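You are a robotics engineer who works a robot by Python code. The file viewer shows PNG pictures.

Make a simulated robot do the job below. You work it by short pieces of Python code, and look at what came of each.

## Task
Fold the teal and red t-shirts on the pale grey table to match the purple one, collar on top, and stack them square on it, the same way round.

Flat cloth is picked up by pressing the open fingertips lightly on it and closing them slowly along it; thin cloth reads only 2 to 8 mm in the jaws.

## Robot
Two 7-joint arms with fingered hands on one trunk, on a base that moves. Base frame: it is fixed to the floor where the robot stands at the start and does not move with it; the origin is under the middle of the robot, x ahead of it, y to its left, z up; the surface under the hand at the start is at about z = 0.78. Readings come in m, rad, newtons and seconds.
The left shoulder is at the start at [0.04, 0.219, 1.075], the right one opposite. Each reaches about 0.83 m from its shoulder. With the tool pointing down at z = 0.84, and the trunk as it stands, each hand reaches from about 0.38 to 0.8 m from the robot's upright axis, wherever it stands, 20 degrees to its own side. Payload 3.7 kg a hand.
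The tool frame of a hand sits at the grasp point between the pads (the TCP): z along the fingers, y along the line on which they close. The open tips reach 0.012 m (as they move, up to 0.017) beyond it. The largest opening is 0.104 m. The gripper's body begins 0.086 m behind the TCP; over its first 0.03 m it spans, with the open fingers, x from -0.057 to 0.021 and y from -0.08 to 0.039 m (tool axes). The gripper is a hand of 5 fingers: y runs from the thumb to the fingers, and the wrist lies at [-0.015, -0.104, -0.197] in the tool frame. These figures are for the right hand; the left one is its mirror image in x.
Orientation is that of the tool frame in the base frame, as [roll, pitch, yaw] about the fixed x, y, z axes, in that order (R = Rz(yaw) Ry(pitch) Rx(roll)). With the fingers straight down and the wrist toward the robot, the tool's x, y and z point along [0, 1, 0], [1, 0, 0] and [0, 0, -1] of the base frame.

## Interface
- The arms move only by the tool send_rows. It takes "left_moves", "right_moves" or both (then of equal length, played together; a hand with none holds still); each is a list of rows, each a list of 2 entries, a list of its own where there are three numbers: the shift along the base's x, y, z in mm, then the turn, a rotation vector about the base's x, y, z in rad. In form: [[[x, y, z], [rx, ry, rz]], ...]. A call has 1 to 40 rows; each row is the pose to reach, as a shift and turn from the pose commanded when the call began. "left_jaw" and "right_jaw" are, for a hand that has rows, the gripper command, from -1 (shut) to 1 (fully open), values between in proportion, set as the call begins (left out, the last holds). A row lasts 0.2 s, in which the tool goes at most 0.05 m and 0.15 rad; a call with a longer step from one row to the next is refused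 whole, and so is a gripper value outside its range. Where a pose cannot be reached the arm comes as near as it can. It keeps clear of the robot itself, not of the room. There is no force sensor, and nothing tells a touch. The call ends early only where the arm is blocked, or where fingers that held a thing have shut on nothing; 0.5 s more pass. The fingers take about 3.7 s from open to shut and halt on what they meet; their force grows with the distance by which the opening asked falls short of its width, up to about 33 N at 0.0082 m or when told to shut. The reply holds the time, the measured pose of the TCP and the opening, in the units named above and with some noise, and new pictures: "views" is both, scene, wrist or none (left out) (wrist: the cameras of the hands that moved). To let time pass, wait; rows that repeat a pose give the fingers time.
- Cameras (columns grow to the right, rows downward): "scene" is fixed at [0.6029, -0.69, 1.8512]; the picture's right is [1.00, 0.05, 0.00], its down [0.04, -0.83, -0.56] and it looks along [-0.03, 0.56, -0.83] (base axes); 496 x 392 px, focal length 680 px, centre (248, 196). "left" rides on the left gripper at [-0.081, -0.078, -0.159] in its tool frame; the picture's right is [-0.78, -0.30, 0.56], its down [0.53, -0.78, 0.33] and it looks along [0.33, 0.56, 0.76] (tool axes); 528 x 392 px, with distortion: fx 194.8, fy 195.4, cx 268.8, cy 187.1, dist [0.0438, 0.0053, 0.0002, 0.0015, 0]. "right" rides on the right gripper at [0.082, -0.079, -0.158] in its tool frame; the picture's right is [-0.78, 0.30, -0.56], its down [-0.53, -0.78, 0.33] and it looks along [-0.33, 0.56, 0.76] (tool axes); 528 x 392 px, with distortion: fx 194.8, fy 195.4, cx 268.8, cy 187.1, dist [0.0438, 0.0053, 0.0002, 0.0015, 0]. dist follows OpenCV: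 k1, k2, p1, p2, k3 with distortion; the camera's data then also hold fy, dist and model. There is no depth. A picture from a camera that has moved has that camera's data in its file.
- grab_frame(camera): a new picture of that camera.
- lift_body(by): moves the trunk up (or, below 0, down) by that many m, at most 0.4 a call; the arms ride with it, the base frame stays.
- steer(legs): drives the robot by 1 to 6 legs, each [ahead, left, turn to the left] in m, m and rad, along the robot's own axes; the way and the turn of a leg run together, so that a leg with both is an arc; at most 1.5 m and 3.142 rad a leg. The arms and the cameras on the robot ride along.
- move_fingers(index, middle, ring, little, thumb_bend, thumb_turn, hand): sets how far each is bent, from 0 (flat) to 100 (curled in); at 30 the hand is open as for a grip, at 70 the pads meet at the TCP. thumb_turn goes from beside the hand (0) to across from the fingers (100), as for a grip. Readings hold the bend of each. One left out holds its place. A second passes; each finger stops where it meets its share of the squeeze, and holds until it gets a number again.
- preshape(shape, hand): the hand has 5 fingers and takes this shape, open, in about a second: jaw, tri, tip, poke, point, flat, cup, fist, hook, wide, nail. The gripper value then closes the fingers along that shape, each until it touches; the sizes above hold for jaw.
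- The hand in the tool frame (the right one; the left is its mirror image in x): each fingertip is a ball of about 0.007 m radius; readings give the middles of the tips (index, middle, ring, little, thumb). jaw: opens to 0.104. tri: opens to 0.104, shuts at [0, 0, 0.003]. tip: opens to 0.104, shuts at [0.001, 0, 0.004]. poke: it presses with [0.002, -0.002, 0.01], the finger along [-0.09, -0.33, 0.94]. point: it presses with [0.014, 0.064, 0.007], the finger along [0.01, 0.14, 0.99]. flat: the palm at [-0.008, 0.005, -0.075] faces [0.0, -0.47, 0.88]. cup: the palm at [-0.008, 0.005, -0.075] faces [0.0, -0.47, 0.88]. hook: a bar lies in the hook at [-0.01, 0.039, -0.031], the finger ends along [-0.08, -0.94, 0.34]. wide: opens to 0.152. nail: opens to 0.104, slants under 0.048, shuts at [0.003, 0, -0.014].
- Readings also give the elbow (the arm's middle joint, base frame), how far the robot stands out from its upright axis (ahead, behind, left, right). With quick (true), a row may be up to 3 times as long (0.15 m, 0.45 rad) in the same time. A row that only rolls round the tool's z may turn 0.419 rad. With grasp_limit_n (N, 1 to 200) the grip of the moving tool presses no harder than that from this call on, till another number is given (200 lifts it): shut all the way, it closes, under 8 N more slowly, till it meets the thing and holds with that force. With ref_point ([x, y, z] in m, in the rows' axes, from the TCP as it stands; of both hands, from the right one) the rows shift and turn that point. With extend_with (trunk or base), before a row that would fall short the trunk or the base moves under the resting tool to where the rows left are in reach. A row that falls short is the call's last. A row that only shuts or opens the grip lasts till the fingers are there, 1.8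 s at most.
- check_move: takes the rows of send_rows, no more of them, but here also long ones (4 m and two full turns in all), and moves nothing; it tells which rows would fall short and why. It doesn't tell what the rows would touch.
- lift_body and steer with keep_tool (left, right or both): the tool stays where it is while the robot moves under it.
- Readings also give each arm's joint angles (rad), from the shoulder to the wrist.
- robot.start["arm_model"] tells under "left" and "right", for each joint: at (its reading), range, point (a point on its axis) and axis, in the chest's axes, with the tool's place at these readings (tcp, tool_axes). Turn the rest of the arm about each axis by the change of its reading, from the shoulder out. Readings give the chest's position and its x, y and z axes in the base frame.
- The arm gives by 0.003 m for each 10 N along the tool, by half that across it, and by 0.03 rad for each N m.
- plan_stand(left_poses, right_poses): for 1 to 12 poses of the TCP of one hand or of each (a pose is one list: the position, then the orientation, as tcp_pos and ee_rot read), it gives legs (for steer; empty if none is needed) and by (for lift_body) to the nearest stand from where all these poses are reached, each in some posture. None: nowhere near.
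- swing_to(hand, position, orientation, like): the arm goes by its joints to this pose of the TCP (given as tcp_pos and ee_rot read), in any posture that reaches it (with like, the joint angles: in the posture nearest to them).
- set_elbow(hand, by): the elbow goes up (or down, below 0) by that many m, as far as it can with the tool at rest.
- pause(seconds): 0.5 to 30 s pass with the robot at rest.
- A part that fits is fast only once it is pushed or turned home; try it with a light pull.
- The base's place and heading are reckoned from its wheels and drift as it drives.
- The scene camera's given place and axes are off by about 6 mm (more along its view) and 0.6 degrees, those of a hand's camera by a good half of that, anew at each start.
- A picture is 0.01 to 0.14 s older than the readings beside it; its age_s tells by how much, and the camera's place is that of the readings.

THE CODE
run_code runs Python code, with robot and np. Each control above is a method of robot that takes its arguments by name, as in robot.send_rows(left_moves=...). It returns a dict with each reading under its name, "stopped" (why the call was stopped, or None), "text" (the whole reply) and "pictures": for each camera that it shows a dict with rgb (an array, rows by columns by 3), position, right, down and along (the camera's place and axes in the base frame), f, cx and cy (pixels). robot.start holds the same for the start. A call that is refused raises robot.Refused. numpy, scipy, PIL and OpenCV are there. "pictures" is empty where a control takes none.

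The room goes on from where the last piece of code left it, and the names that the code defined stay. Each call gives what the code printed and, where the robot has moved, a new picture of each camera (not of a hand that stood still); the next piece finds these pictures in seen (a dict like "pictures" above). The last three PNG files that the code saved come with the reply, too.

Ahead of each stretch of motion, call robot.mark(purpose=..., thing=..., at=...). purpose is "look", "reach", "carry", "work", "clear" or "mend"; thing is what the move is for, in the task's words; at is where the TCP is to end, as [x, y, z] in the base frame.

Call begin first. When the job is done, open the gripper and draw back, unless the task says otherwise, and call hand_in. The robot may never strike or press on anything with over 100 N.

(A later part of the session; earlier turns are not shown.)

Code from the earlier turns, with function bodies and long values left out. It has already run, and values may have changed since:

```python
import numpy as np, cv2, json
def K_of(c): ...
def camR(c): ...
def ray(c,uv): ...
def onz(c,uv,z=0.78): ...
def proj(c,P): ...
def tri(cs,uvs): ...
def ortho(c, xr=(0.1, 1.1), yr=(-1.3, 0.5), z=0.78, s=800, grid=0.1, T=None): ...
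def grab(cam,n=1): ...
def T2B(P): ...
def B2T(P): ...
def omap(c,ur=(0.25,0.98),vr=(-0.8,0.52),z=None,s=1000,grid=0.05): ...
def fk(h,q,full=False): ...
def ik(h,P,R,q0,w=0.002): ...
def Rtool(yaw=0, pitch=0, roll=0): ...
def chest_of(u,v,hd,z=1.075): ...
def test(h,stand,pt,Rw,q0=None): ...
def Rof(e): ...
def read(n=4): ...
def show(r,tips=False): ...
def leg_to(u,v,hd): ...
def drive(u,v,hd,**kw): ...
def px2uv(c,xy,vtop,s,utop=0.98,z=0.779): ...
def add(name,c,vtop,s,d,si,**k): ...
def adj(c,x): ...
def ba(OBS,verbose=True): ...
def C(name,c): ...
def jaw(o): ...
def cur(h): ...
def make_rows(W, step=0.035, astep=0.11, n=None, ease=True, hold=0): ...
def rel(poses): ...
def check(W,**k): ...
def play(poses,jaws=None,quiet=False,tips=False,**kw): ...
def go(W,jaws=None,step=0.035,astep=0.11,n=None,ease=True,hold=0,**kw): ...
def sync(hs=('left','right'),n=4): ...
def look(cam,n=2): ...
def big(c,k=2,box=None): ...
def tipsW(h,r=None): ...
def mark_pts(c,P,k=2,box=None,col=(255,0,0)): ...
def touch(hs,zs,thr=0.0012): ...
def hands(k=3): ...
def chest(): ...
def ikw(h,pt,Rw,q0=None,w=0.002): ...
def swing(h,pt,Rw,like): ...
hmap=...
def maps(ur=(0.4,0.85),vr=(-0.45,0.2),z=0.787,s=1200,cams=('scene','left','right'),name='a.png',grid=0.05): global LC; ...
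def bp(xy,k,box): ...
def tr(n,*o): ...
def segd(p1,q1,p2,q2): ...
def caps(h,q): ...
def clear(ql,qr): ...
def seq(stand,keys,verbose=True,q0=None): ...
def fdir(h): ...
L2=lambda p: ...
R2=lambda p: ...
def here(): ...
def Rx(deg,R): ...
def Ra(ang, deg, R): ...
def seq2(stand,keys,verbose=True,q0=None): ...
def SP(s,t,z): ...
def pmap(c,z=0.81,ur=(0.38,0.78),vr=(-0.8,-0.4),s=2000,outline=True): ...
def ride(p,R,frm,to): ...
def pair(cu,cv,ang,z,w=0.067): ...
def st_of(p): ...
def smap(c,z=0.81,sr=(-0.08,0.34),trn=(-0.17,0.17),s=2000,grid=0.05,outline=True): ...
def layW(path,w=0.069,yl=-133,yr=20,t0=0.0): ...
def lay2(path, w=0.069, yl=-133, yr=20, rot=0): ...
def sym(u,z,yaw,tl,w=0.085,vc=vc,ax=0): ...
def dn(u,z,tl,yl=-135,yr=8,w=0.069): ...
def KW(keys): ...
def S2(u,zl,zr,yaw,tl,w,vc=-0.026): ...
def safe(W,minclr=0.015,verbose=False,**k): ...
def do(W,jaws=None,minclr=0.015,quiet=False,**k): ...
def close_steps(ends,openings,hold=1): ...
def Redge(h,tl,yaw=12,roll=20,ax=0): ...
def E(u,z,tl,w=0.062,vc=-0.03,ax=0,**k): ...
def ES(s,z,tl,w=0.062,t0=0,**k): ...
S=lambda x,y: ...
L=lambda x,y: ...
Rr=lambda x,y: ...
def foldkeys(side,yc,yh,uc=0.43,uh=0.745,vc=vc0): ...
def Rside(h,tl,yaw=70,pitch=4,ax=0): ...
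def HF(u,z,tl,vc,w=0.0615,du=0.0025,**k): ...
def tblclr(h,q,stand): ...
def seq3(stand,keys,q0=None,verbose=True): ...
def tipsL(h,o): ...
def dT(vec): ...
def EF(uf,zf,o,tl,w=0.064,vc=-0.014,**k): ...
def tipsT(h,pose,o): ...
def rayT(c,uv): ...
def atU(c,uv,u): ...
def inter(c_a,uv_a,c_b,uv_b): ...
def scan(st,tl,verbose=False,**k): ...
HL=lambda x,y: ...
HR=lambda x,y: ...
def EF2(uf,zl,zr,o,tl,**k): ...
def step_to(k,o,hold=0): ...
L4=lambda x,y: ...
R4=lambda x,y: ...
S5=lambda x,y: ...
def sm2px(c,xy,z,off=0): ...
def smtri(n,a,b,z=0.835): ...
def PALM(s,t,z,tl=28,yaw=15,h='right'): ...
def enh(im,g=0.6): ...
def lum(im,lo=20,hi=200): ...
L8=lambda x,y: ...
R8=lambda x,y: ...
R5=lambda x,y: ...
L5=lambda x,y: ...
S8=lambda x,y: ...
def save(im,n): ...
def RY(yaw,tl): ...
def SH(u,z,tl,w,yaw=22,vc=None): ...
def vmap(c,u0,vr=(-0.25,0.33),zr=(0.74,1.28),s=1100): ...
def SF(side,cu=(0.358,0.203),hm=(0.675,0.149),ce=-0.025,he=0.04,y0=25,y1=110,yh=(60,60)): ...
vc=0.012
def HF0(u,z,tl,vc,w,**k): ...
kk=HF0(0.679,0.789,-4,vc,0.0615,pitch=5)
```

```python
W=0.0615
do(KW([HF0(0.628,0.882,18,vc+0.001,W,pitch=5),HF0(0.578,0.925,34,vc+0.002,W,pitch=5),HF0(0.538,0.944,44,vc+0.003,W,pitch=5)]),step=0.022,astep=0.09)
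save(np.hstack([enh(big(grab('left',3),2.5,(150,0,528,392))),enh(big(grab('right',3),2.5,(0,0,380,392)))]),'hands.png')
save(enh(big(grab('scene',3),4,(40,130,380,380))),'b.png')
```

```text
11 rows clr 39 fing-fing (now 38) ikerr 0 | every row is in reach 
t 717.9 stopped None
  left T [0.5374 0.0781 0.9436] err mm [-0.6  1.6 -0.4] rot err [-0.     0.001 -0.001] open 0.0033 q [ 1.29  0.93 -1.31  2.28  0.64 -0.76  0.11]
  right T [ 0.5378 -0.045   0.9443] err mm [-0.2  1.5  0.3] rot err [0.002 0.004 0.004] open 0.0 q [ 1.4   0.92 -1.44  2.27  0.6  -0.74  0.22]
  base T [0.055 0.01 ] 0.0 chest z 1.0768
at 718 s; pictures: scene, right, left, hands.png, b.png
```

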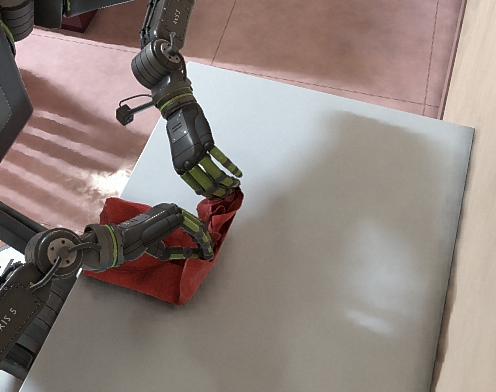

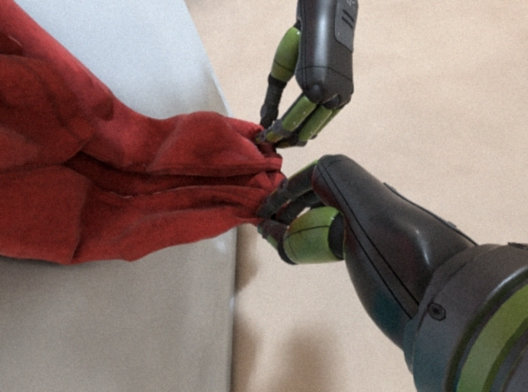

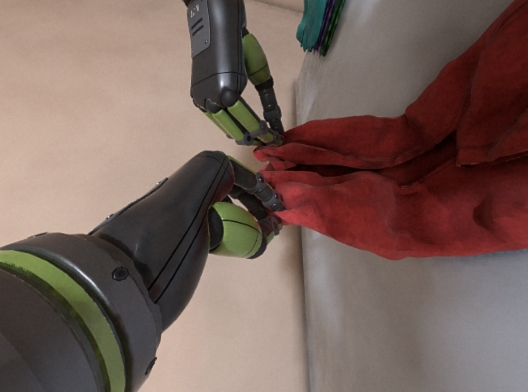

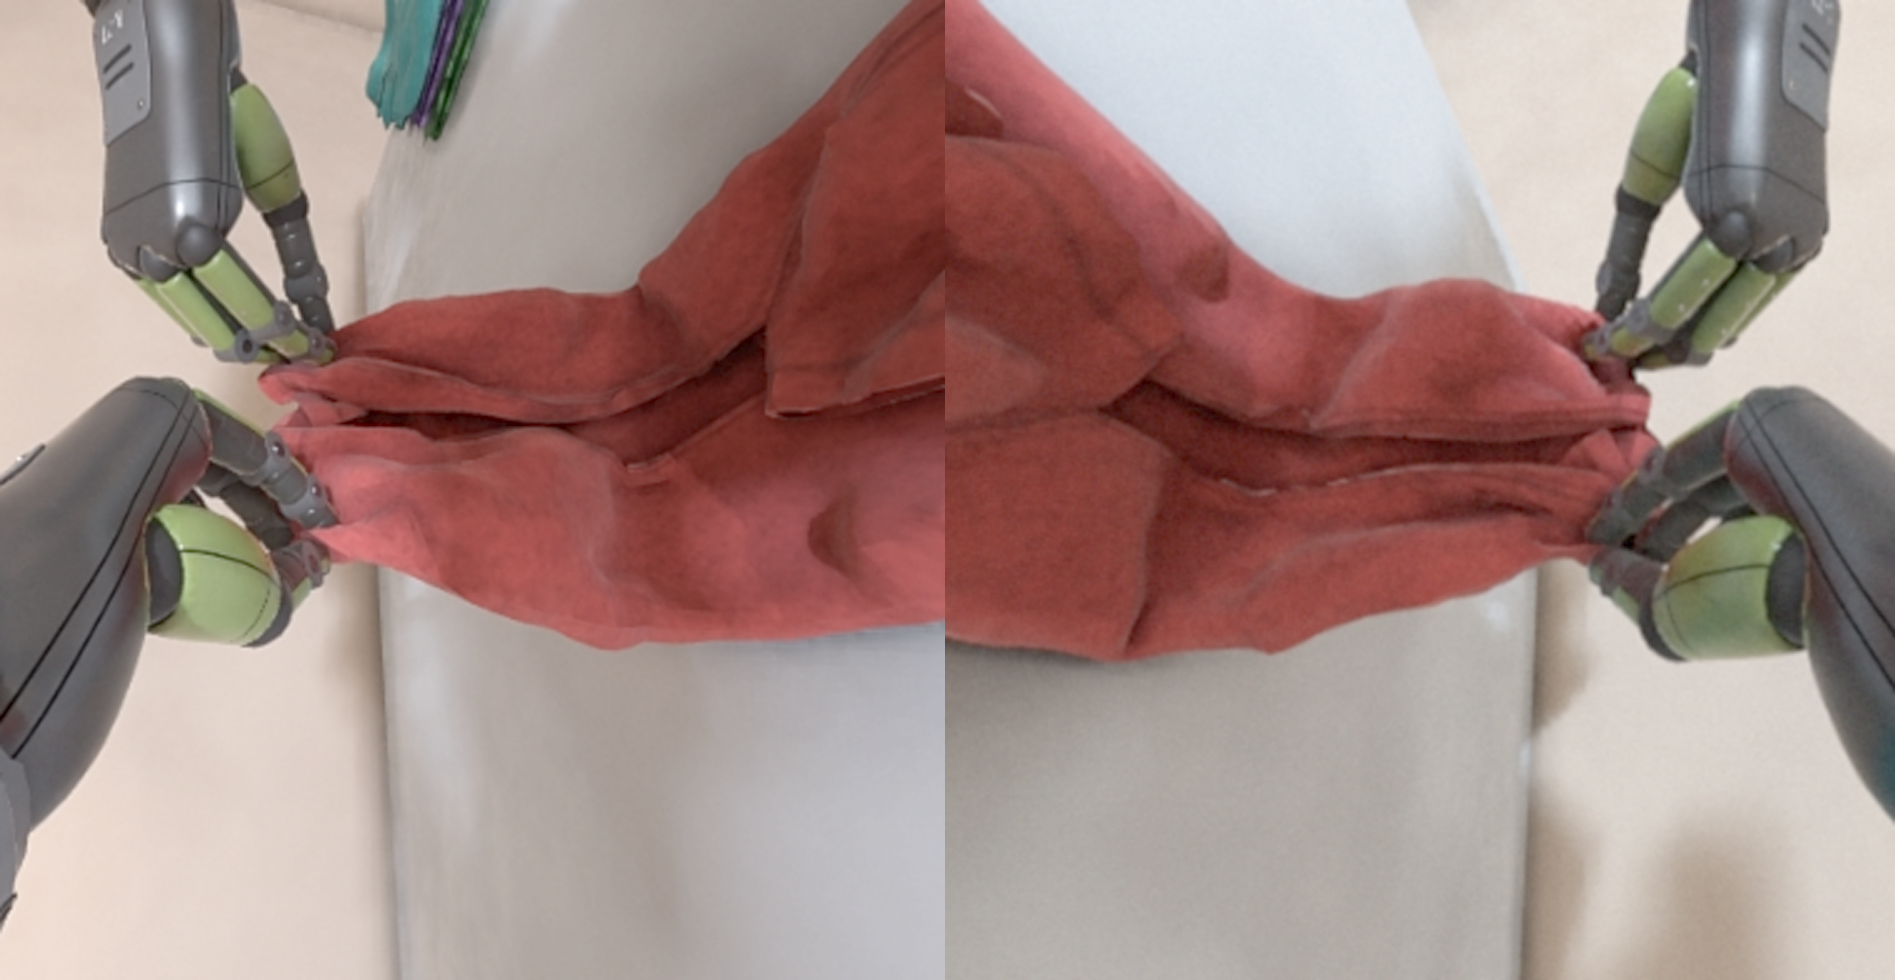

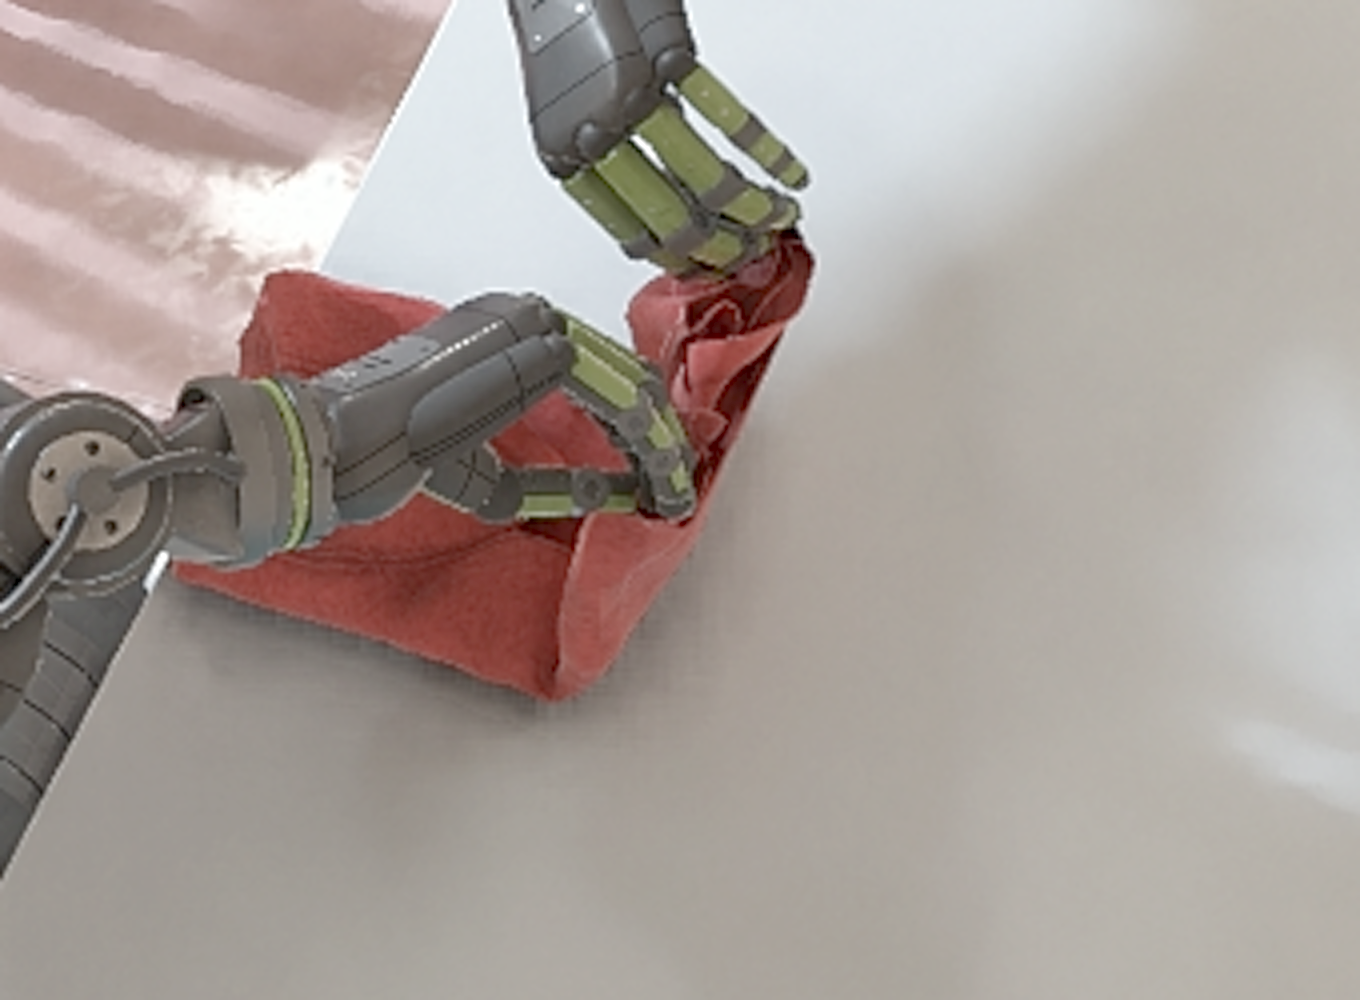

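```python
drive(-0.135,0.014,0,keep_tool='both')
keys=[HF0(u,z,t,vc+0.004,W,pitch=5) for u,z,t in [(0.492,0.938,60),(0.437,0.902,77),(0.390,0.856,90)]]
print(seq3(here(),keys)[0])
do(KW(keys),step=0.02,astep=0.08)
maps((0.25,0.62),(-0.2,0.22),0.79,1800,cams=('scene','left','right'))
save(np.hstack([enh(big(grab('left',3),2.5,(150,0,528,392))),enh(big(grab('right',3),2.5,(0,0,380,392)))]),'hands.png')
```

```text
t 722.3 stopped None
  left T [0.5361 0.0767 0.9434] err mm [0. 0. 0.] rot err [0. 0. 0.] open 0.0033 q [ 1.51  0.62 -1.53  1.47  1.28 -0.4  -0.52]
  right T [ 0.5367 -0.0456  0.9433] err mm [0. 0. 0.] rot err [0. 0. 0.] open 0.0 q [ 1.64  0.61 -1.73  1.46  1.33 -0.29 -0.45]
  base T [-0.136  0.018] -0.1 chest z 1.0771
[0.492 0.078 0.938] e [0, 0] clr 39 fing-fing tbl (0.113, 'lcam') ql [ 1.1  0.7 -1.1  1.8  0.6 -0.4 -0.3] qr [ 1.1  0.7 -1.2  1.8  0.5 -0.4 -0.2]
[0.437 0.078 0.902] e [0, 0] clr 39 fing-fing tbl (0.046, 'lcam') ql [ 0.5  0.6 -0.8  1.9  0.1 -0.3 -0.5] qr [ 0.6  0.6 -0.8  1.9  0.  -0.3 -0.4]
[0.39  0.078 0.856] e [0, 0] clr 39 fing-fing tbl (0.04, 'lpalm') ql [ 0.2  0.5 -0.6  1.9 -0.1  0.1 -0.7] qr [ 0.2  0.5 -0.6  1.9 -0.2  0.1 -0.6]
(0, 0.039, 0.04)
14 rows clr 38 fing-fing (now 37) ikerr 0 | every row is in reach 
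t 726.1 stopped None
  left T [0.3895 0.078  0.8556] err mm [-0.5  0.5 -0.4] rot err [ 0.001 -0.003  0.001] open 0.0033 q [ 0.13  0.44 -0.55  1.9  -0.52  0.08 -0.32]
  right T [ 0.3895 -0.0452  0.8557] err mm [-0.5  0.3 -0.3] rot err [-0.002  0.003  0.003] open 0.0 q [ 0.14  0.45 -0.55  1.9  -0.61  0.08 -0.22]
  base T [-0.135  0.018] -0.1 chest z 1.077
at 728 s; pictures: scene, right, left, a.png, hands.png
```

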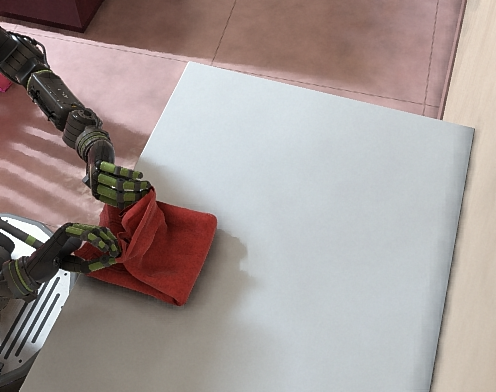

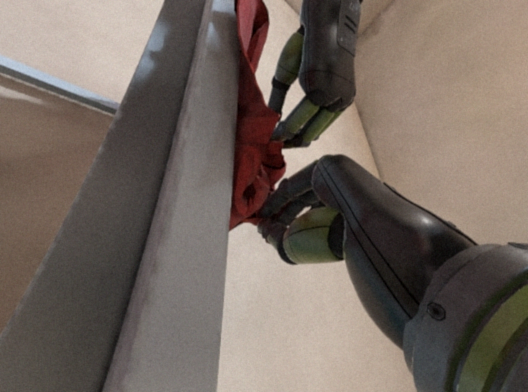

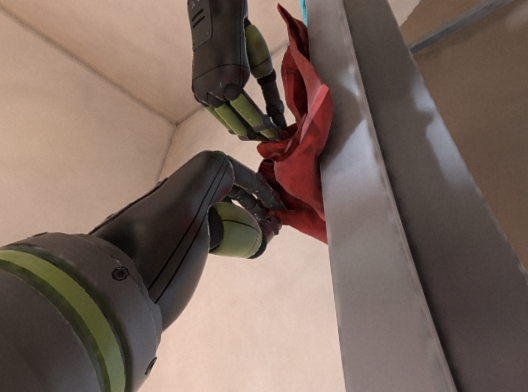

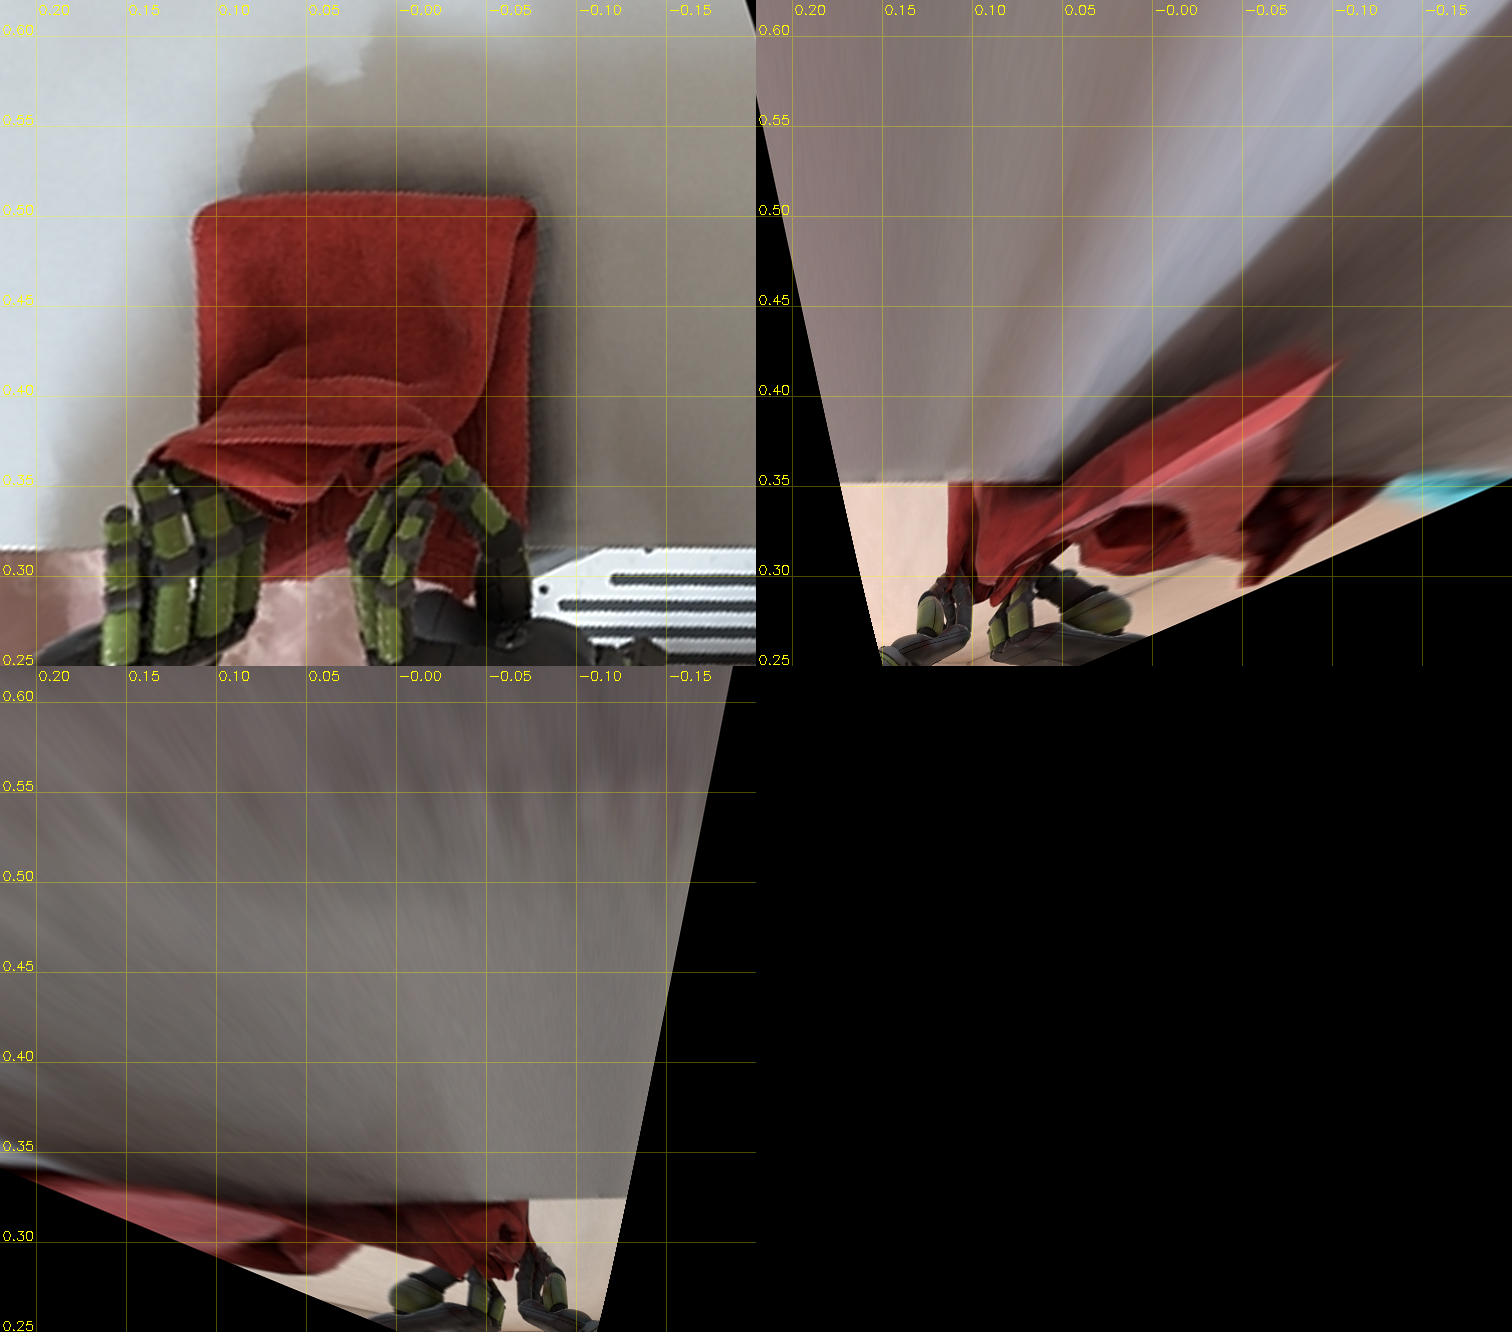

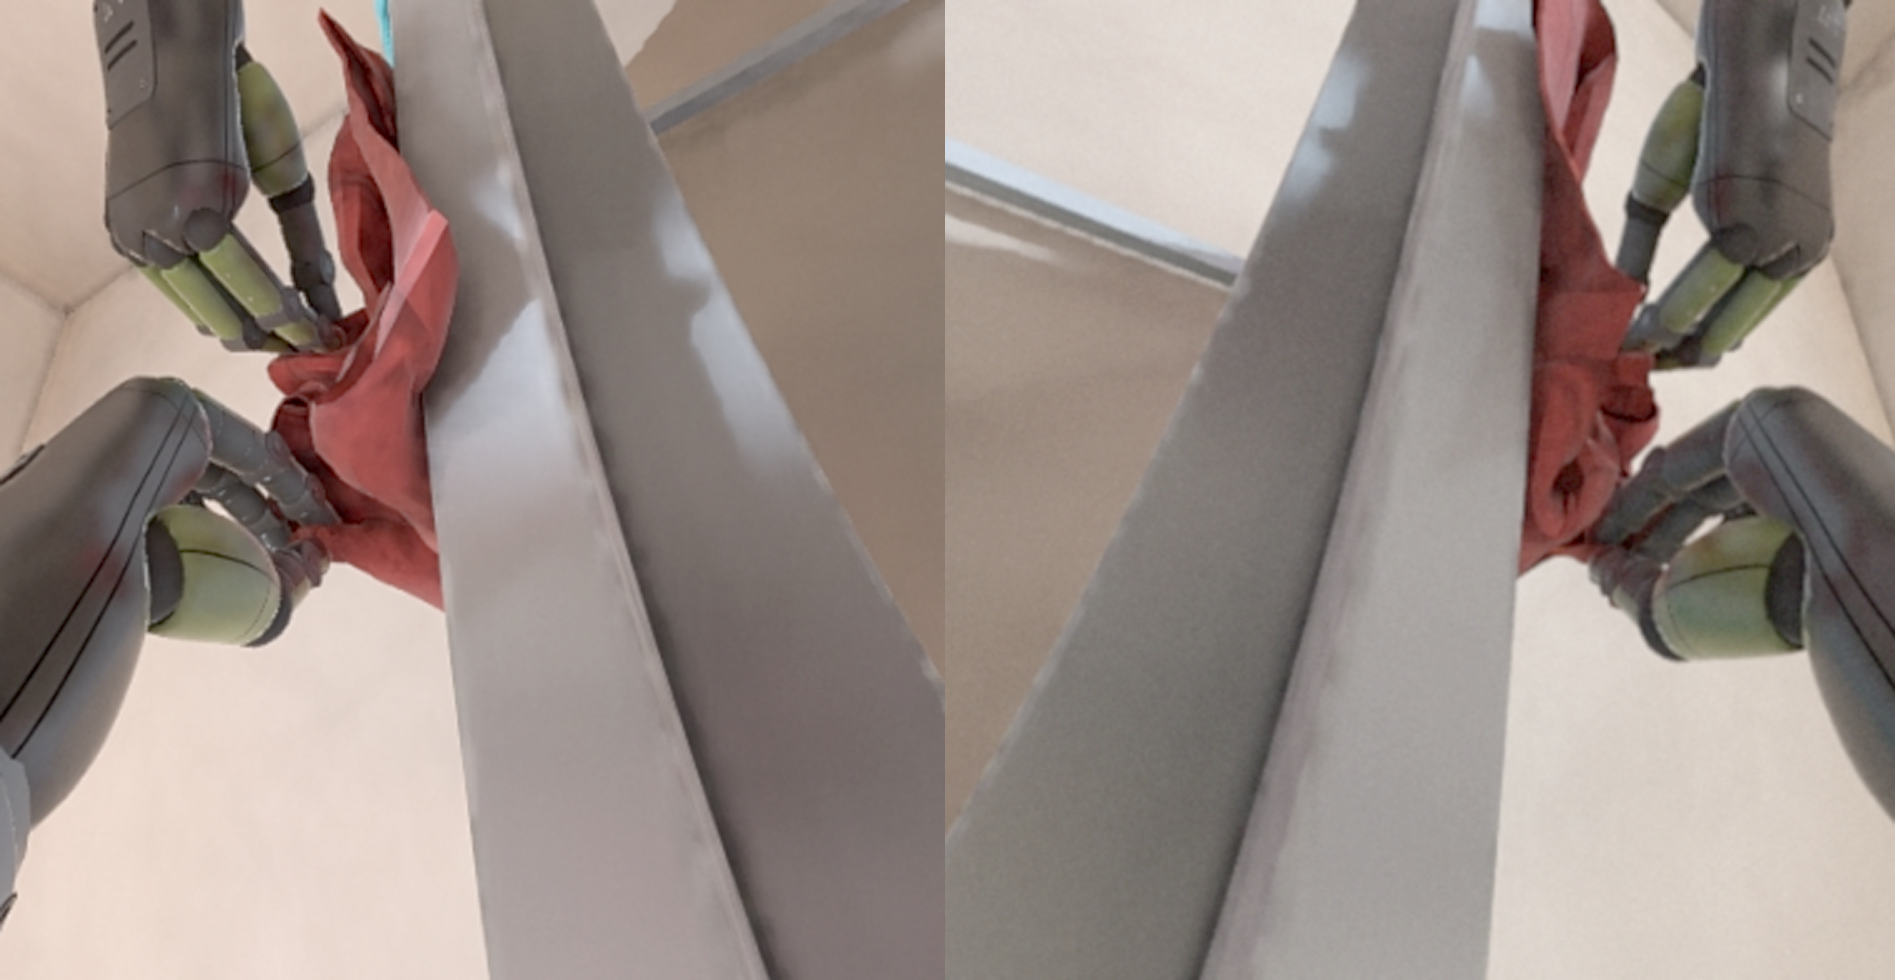

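```python
keys=[HF0(u,z,t,vc+0.004,W,pitch=5) for u,z,t in [(0.370,0.840,93),(0.352,0.828,96)]]
do(KW(keys),step=0.014,astep=0.06)
maps((0.25,0.62),(-0.2,0.22),0.79,2400,cams=('scene',))
save(enh(big(grab('scene',3),6,(40,150,260,320))),'b.png')
```

```text
5 rows clr 39 fing-fing (now 39) ikerr 0 | every row is in reach 
t 730.0 stopped None
  left T [0.3514 0.0775 0.8276] err mm [-0.6 -0.  -0.4] rot err [-0.002  0.001 -0.002] open 0.003 q [-0.06  0.31 -0.41  1.86 -0.58  0.33 -0.49]
  right T [ 0.3505 -0.0455  0.8289] err mm [-1.5 -0.   0.9] rot err [ 0.003  0.002 -0.003] open 0.0 q [-0.08  0.27 -0.37  1.86 -0.71  0.35 -0.38]
  base T [-0.135  0.018] -0.1 chest z 1.0773
at 730 s; pictures: scene, right, left, a.png, b.png
```

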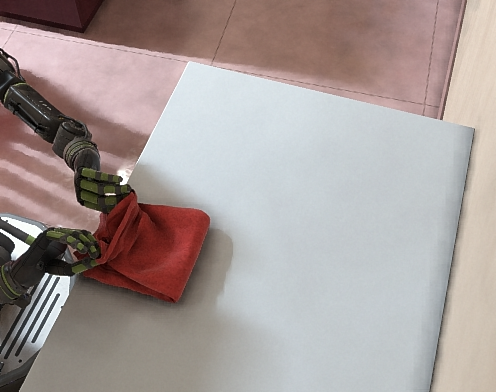

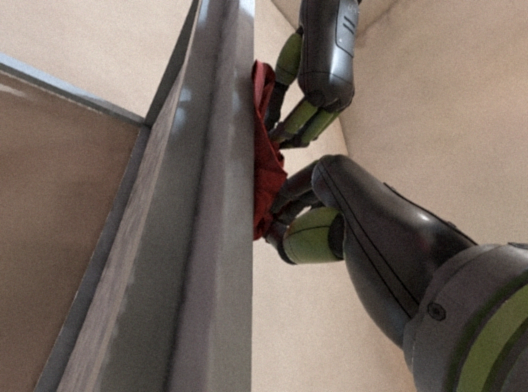

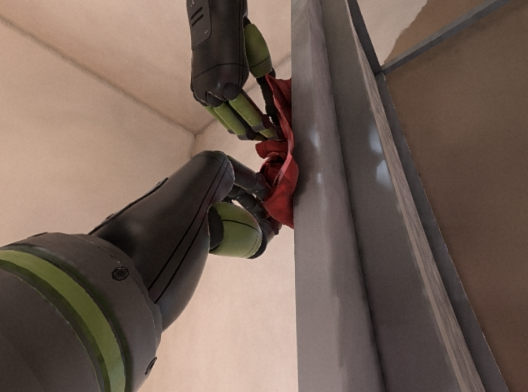

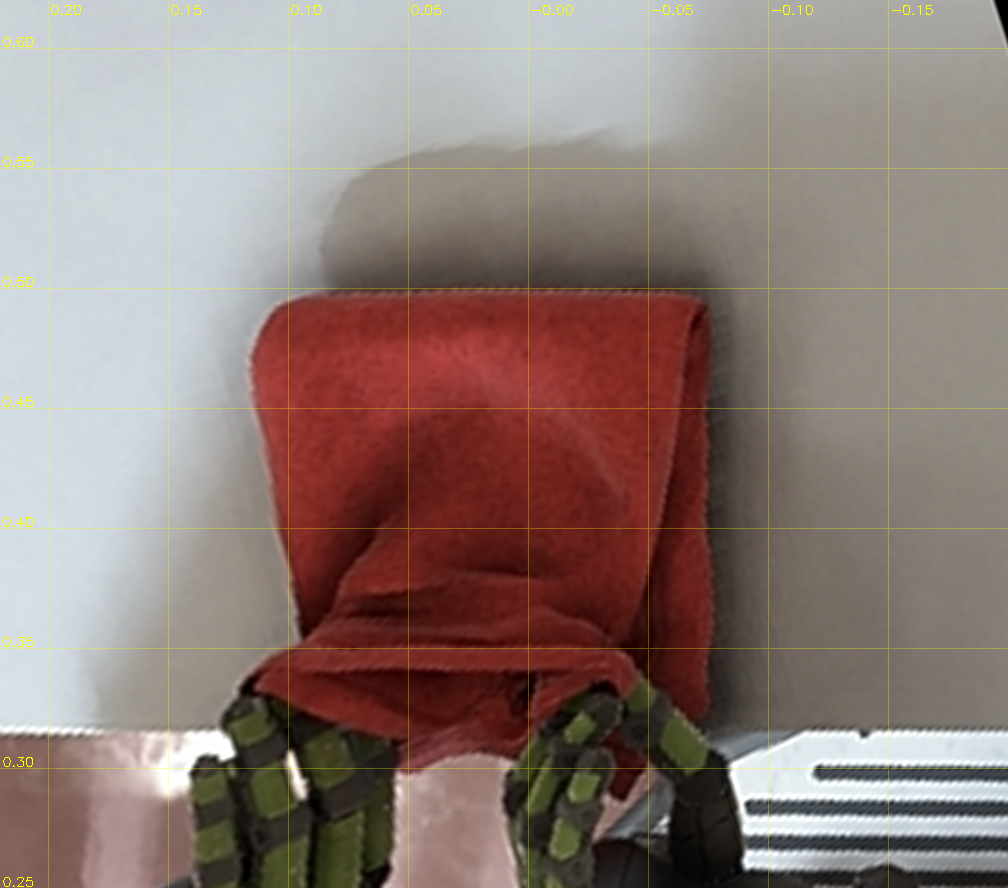

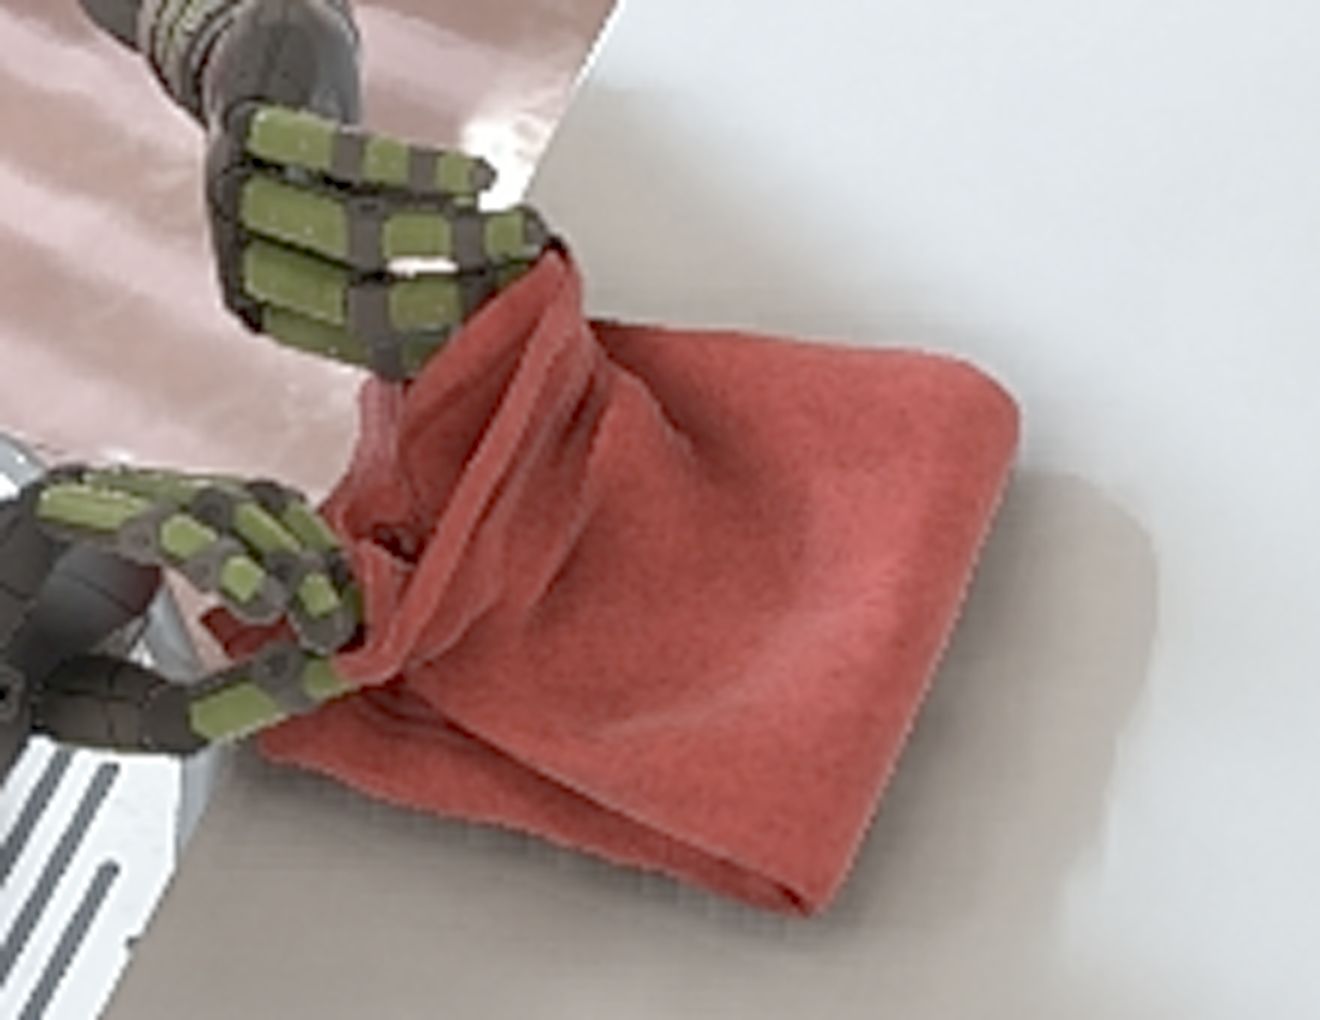

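```python
robot.mark(purpose='clear',thing='red t-shirt',at=T2B((0.275,0.09,0.85)).tolist())
step_to(HF0(0.357,0.828,96,vc+0.004,0.066,pitch=5),0.012)
step_to(HF0(0.359,0.828,96,vc+0.004,0.076,pitch=5),0.03)
do(KW([HF0(0.315,0.829,94,vc+0.004,0.076,pitch=5),HF0(0.275,0.846,85,vc+0.004,0.078,pitch=5)]),step=0.016,astep=0.07)
maps((0.25,0.62),(-0.2,0.22),0.79,2400,cams=('scene',))
save(enh(big(grab('scene',3),6,(40,150,260,320))),'b.png')
```

```text
0.012 0.0086 0.0063 [[0.36, 0.826], [0.357, 0.842], [0.36, 0.826]] [[0.359, 0.829], [0.357, 0.843], [0.359, 0.826]] None
0.03 0.0284 0.0304 [[0.36, 0.831], [0.359, 0.846], [0.364, 0.821]] [[0.36, 0.832], [0.358, 0.847], [0.364, 0.822]] None
7 rows clr 67 fing-fing (now 67) ikerr 0 | every row is in reach 
t 734.8 stopped None
  left T [0.2753 0.0944 0.8465] err mm [0.3 0.4 0.5] rot err [-0.006 -0.005  0.   ] open 0.0284 q [-0.24  0.55 -0.47  2.23 -0.53  0.01 -0.37]
  right T [ 0.2746 -0.0619  0.847 ] err mm [-0.4  0.1  1. ] rot err [ 0.004 -0.001 -0.   ] open 0.0304 q [-0.24  0.55 -0.47  2.24 -0.66  0.   -0.23]
  base T [-0.135  0.018] -0.1 chest z 1.0772
at 735 s; pictures: scene, right, left, a.png, b.png
```

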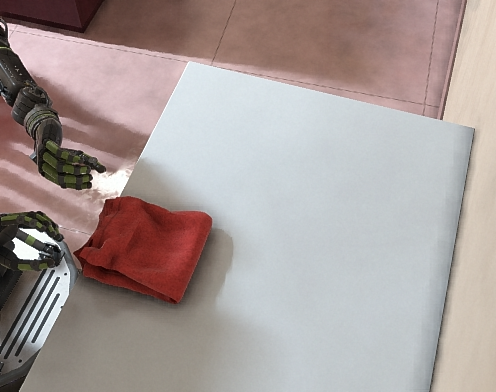

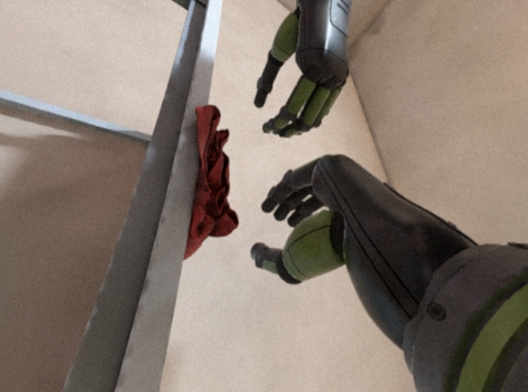

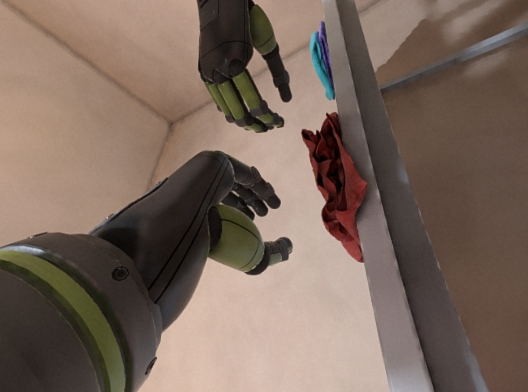

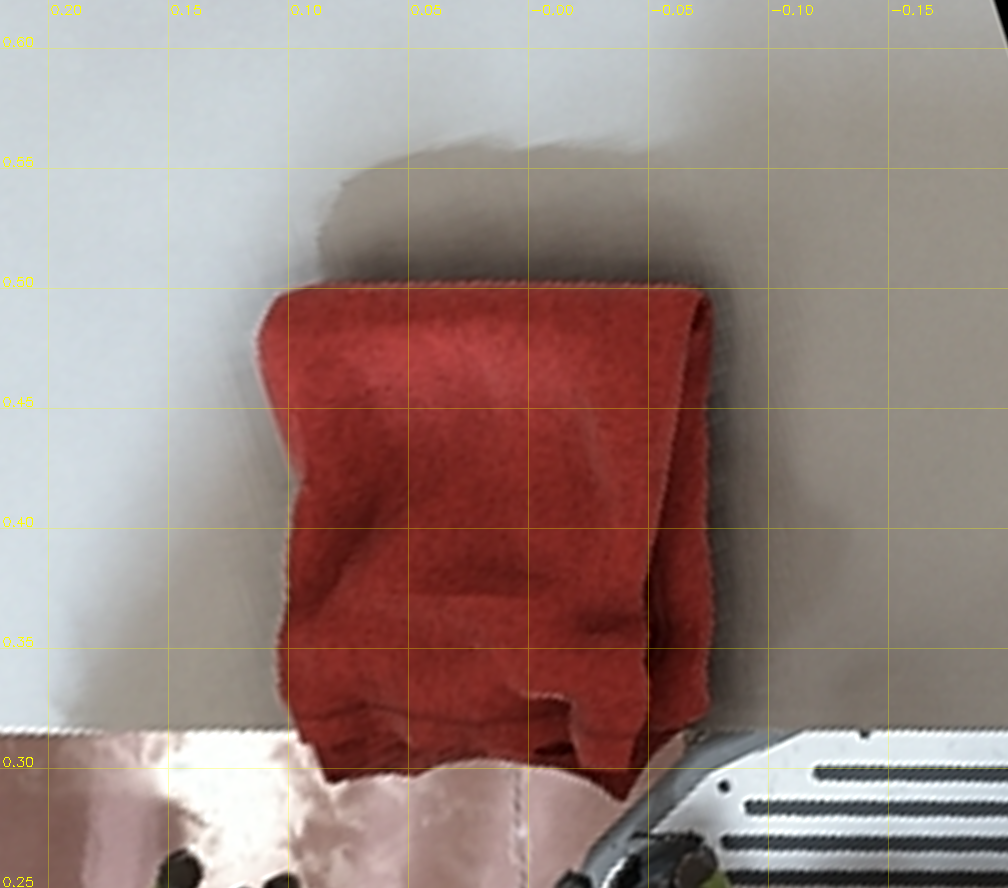

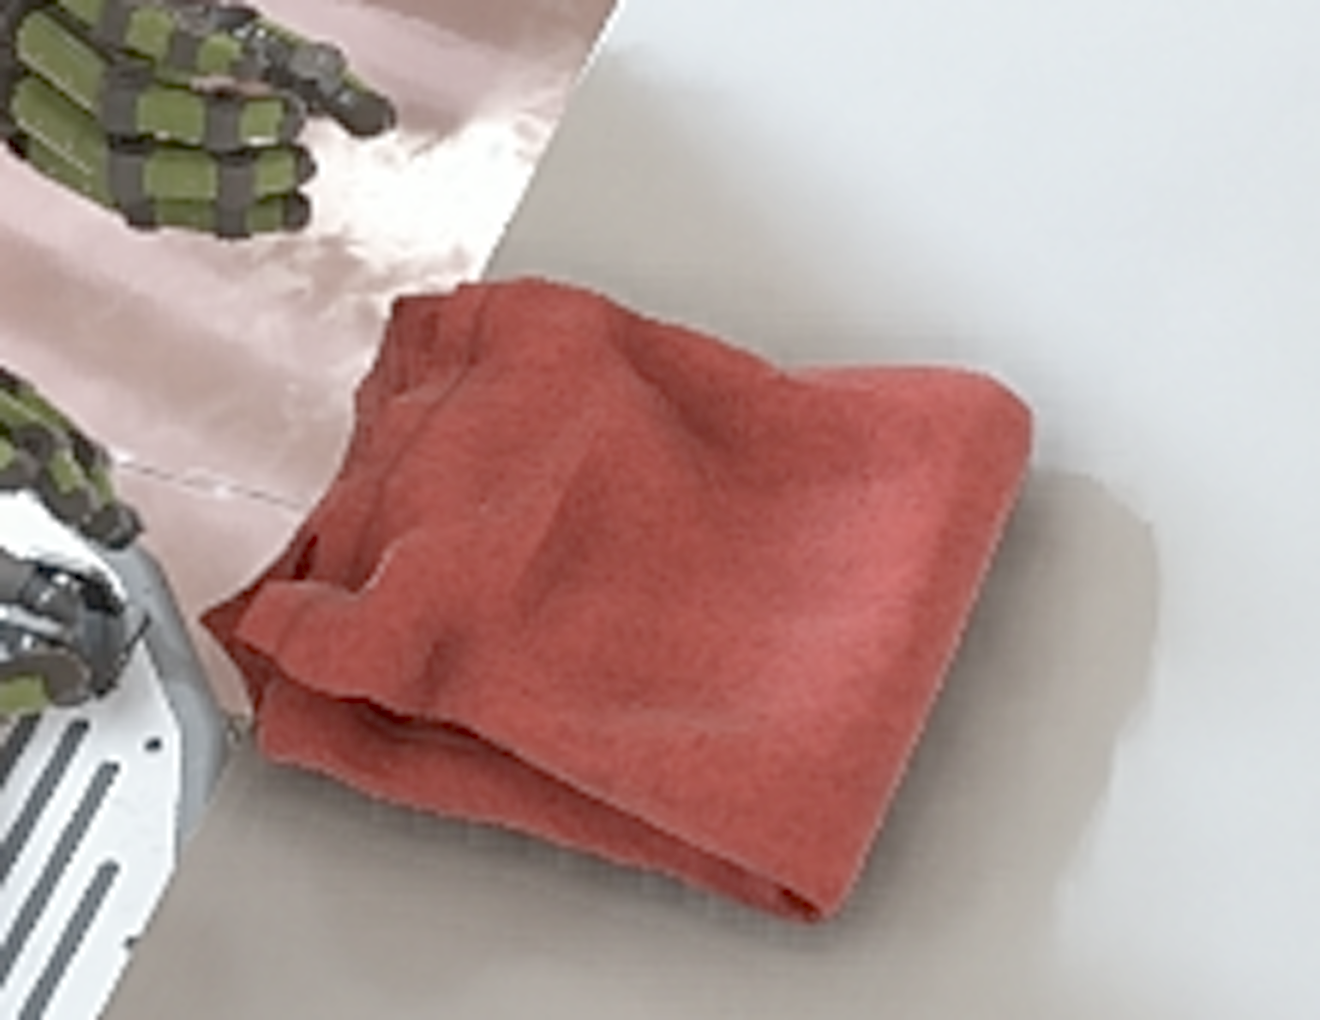

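```python
vE=0.017
for w in [0.06,0.056]:
    keys=[EF(0.285,0.862,0.095,66,w,vE),EF(0.325,0.850,0.095,58,w,vE),EF(0.342,0.832,0.095,56,w,vE),EF(0.360,0.815,0.095,55,w,vE),EF2(0.363,0.790,0.792,0.095,55,w=w,vc=vE),EF2(0.324,0.790,0.792,0.055,55,w=w,vc=vE),EF2(0.302,0.790,0.792,0.0,55,w=w,vc=vE)]
    print(w,seq3(here(),keys)[0])
for k,o in zip(keys,[0.095]*5+[0.055,0]):
    p,R=k[0]; print(np.round(p,3),np.round(np.array(p)+np.array([dT(R@t) for t in tipsL('left',o)]),3).tolist())
save(np.hstack([enh(big(grab('left',3),6,(270,90,400,280))),enh(big(grab('right',3),6,(150,90,280,280)))]),'hands.png')
```

```text
[0.262 0.087 0.813] e [0, 0] clr 75 cam-cam tbl (0.092, 'lpalm') ql [-0.4  0.2 -0.3  2.1 -0.1  0.2  0.1] qr [-0.4  0.2 -0.3  2.1 -0.2  0.2  0.2]
[0.296 0.087 0.804] e [0, 0] clr 75 cam-cam tbl (0.061, 'lpalm') ql [-0.3  0.2 -0.3  2.1 -0.  -0.1  0.1] qr [-0.3  0.2 -0.3  2.1 -0.1 -0.1  0.2]
[0.311 0.087 0.787] e [0, 0] clr 75 cam-cam tbl (0.039, 'lpalm') ql [-0.3  0.2 -0.3  2.1  0.  -0.1  0.1] qr [-0.2  0.2 -0.3  2.1 -0.1 -0.1  0.3]
[0.328 0.087 0.771] e [0, 0] clr 75 cam-cam tbl (0.015, 'lpalm') ql [-0.2  0.2 -0.3  2.   0.  -0.1  0.1] qr [-0.2  0.2 -0.4  2.  -0.1 -0.1  0.3]
[0.331 0.087 0.746] e [0, 0] clr 75 cam-cam tbl (0.001, 'lpalm') ql [-0.2  0.2 -0.4  1.9  0.   0.   0.1] qr [-0.2  0.2 -0.4  1.9 -0.1  0.   0.3]
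[0.302 0.083 0.763] e [0, 0] clr 67 cam-cam tbl (0.034, 'lpalm') ql [-0.3  0.2 -0.3  2.   0.  -0.   0.1] qr [-0.3  0.2 -0.3  2.  -0.1 -0.   0.3]
[0.294 0.078 0.786] e [0, 0] clr 56 cam-cam tbl (0.052, 'lpalm') ql [-0.3  0.2 -0.4  2.1 -0.  -0.1  0.1] qr [-0.3  0.2 -0.4  2.1 -0.1 -0.1  0.2]
0.06 (0, 0.056, 0.001)
[0.262 0.083 0.813] e [0, 0] clr 67 cam-cam tbl (0.092, 'lpalm') ql [-0.4  0.2 -0.3  2.1 -0.1  0.2  0.1] qr [-0.4  0.2 -0.3  2.1 -0.2  0.2  0.2]
[0.296 0.083 0.804] e [0, 0] clr 67 cam-cam tbl (0.061, 'lpalm') ql [-0.3  0.2 -0.3  2.1 -0.  -0.1  0.1] qr [-0.3  0.2 -0.3  2.1 -0.1 -0.1  0.2]
[0.311 0.083 0.787] e [0, 0] clr 67 cam-cam tbl (0.039, 'lpalm') ql [-0.3  0.2 -0.3  2.1  0.  -0.1  0.1] qr [-0.2  0.2 -0.4  2.1 -0.1 -0.1  0.3]
[0.328 0.083 0.771] e [0, 0] clr 67 cam-cam tbl (0.015, 'lpalm') ql [-0.2  0.2 -0.4  2.   0.  -0.1  0.1] qr [-0.2  0.2 -0.4  2.  -0.1 -0.1  0.3]
[0.331 0.083 0.746] e [0, 0] clr 67 cam-cam tbl (0.001, 'lpalm') ql [-0.2  0.2 -0.4  1.9  0.   0.   0.1] qr [-0.2  0.2 -0.4  1.9 -0.1  0.   0.3]
[0.302 0.079 0.763] e [0, 0] clr 59 cam-cam tbl (0.034, 'lpalm') ql [-0.3  0.2 -0.4  2.  -0.  -0.   0.1] qr [-0.3  0.2 -0.4  2.  -0.1 -0.   0.2]
[0.294 0.074 0.786] e [0, 0] clr 48 cam-cam tbl (0.052, 'lpalm') ql [-0.3  0.2 -0.4  2.1 -0.  -0.1  0.1] qr [-0.3  0.2 -0.4  2.1 -0.1 -0.1  0.2]
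0.056 (0, 0.048, 0.001)
[0.262 0.083 0.813] [[0.282, 0.065, 0.862], [0.288, 0.081, 0.862], [0.292, 0.097, 0.865], [0.247, 0.093, 0.761]]
[0.296 0.083 0.804] [[0.322, 0.065, 0.85], [0.328, 0.081, 0.85], [0.333, 0.097, 0.851], [0.273, 0.093, 0.755]]
[0.311 0.083 0.787] [[0.339, 0.065, 0.832], [0.345, 0.081, 0.832], [0.35, 0.097, 0.833], [0.287, 0.093, 0.739]]
[0.328 0.083 0.771] [[0.357, 0.065, 0.815], [0.363, 0.081, 0.815], [0.368, 0.097, 0.816], [0.303, 0.093, 0.723]]
[0.331 0.083 0.746] [[0.36, 0.065, 0.79], [0.366, 0.081, 0.79], [0.371, 0.097, 0.791], [0.306, 0.093, 0.698]]
[0.302 0.079 0.763] [[0.321, 0.065, 0.79], [0.327, 0.081, 0.79], [0.332, 0.097, 0.791], [0.287, 0.085, 0.732]]
[0.294 0.074 0.786] [[0.299, 0.065, 0.79], [0.305, 0.081, 0.79], [0.31, 0.097, 0.791], [0.293, 0.074, 0.778]]
at 735 s; pictures: hands.png
```

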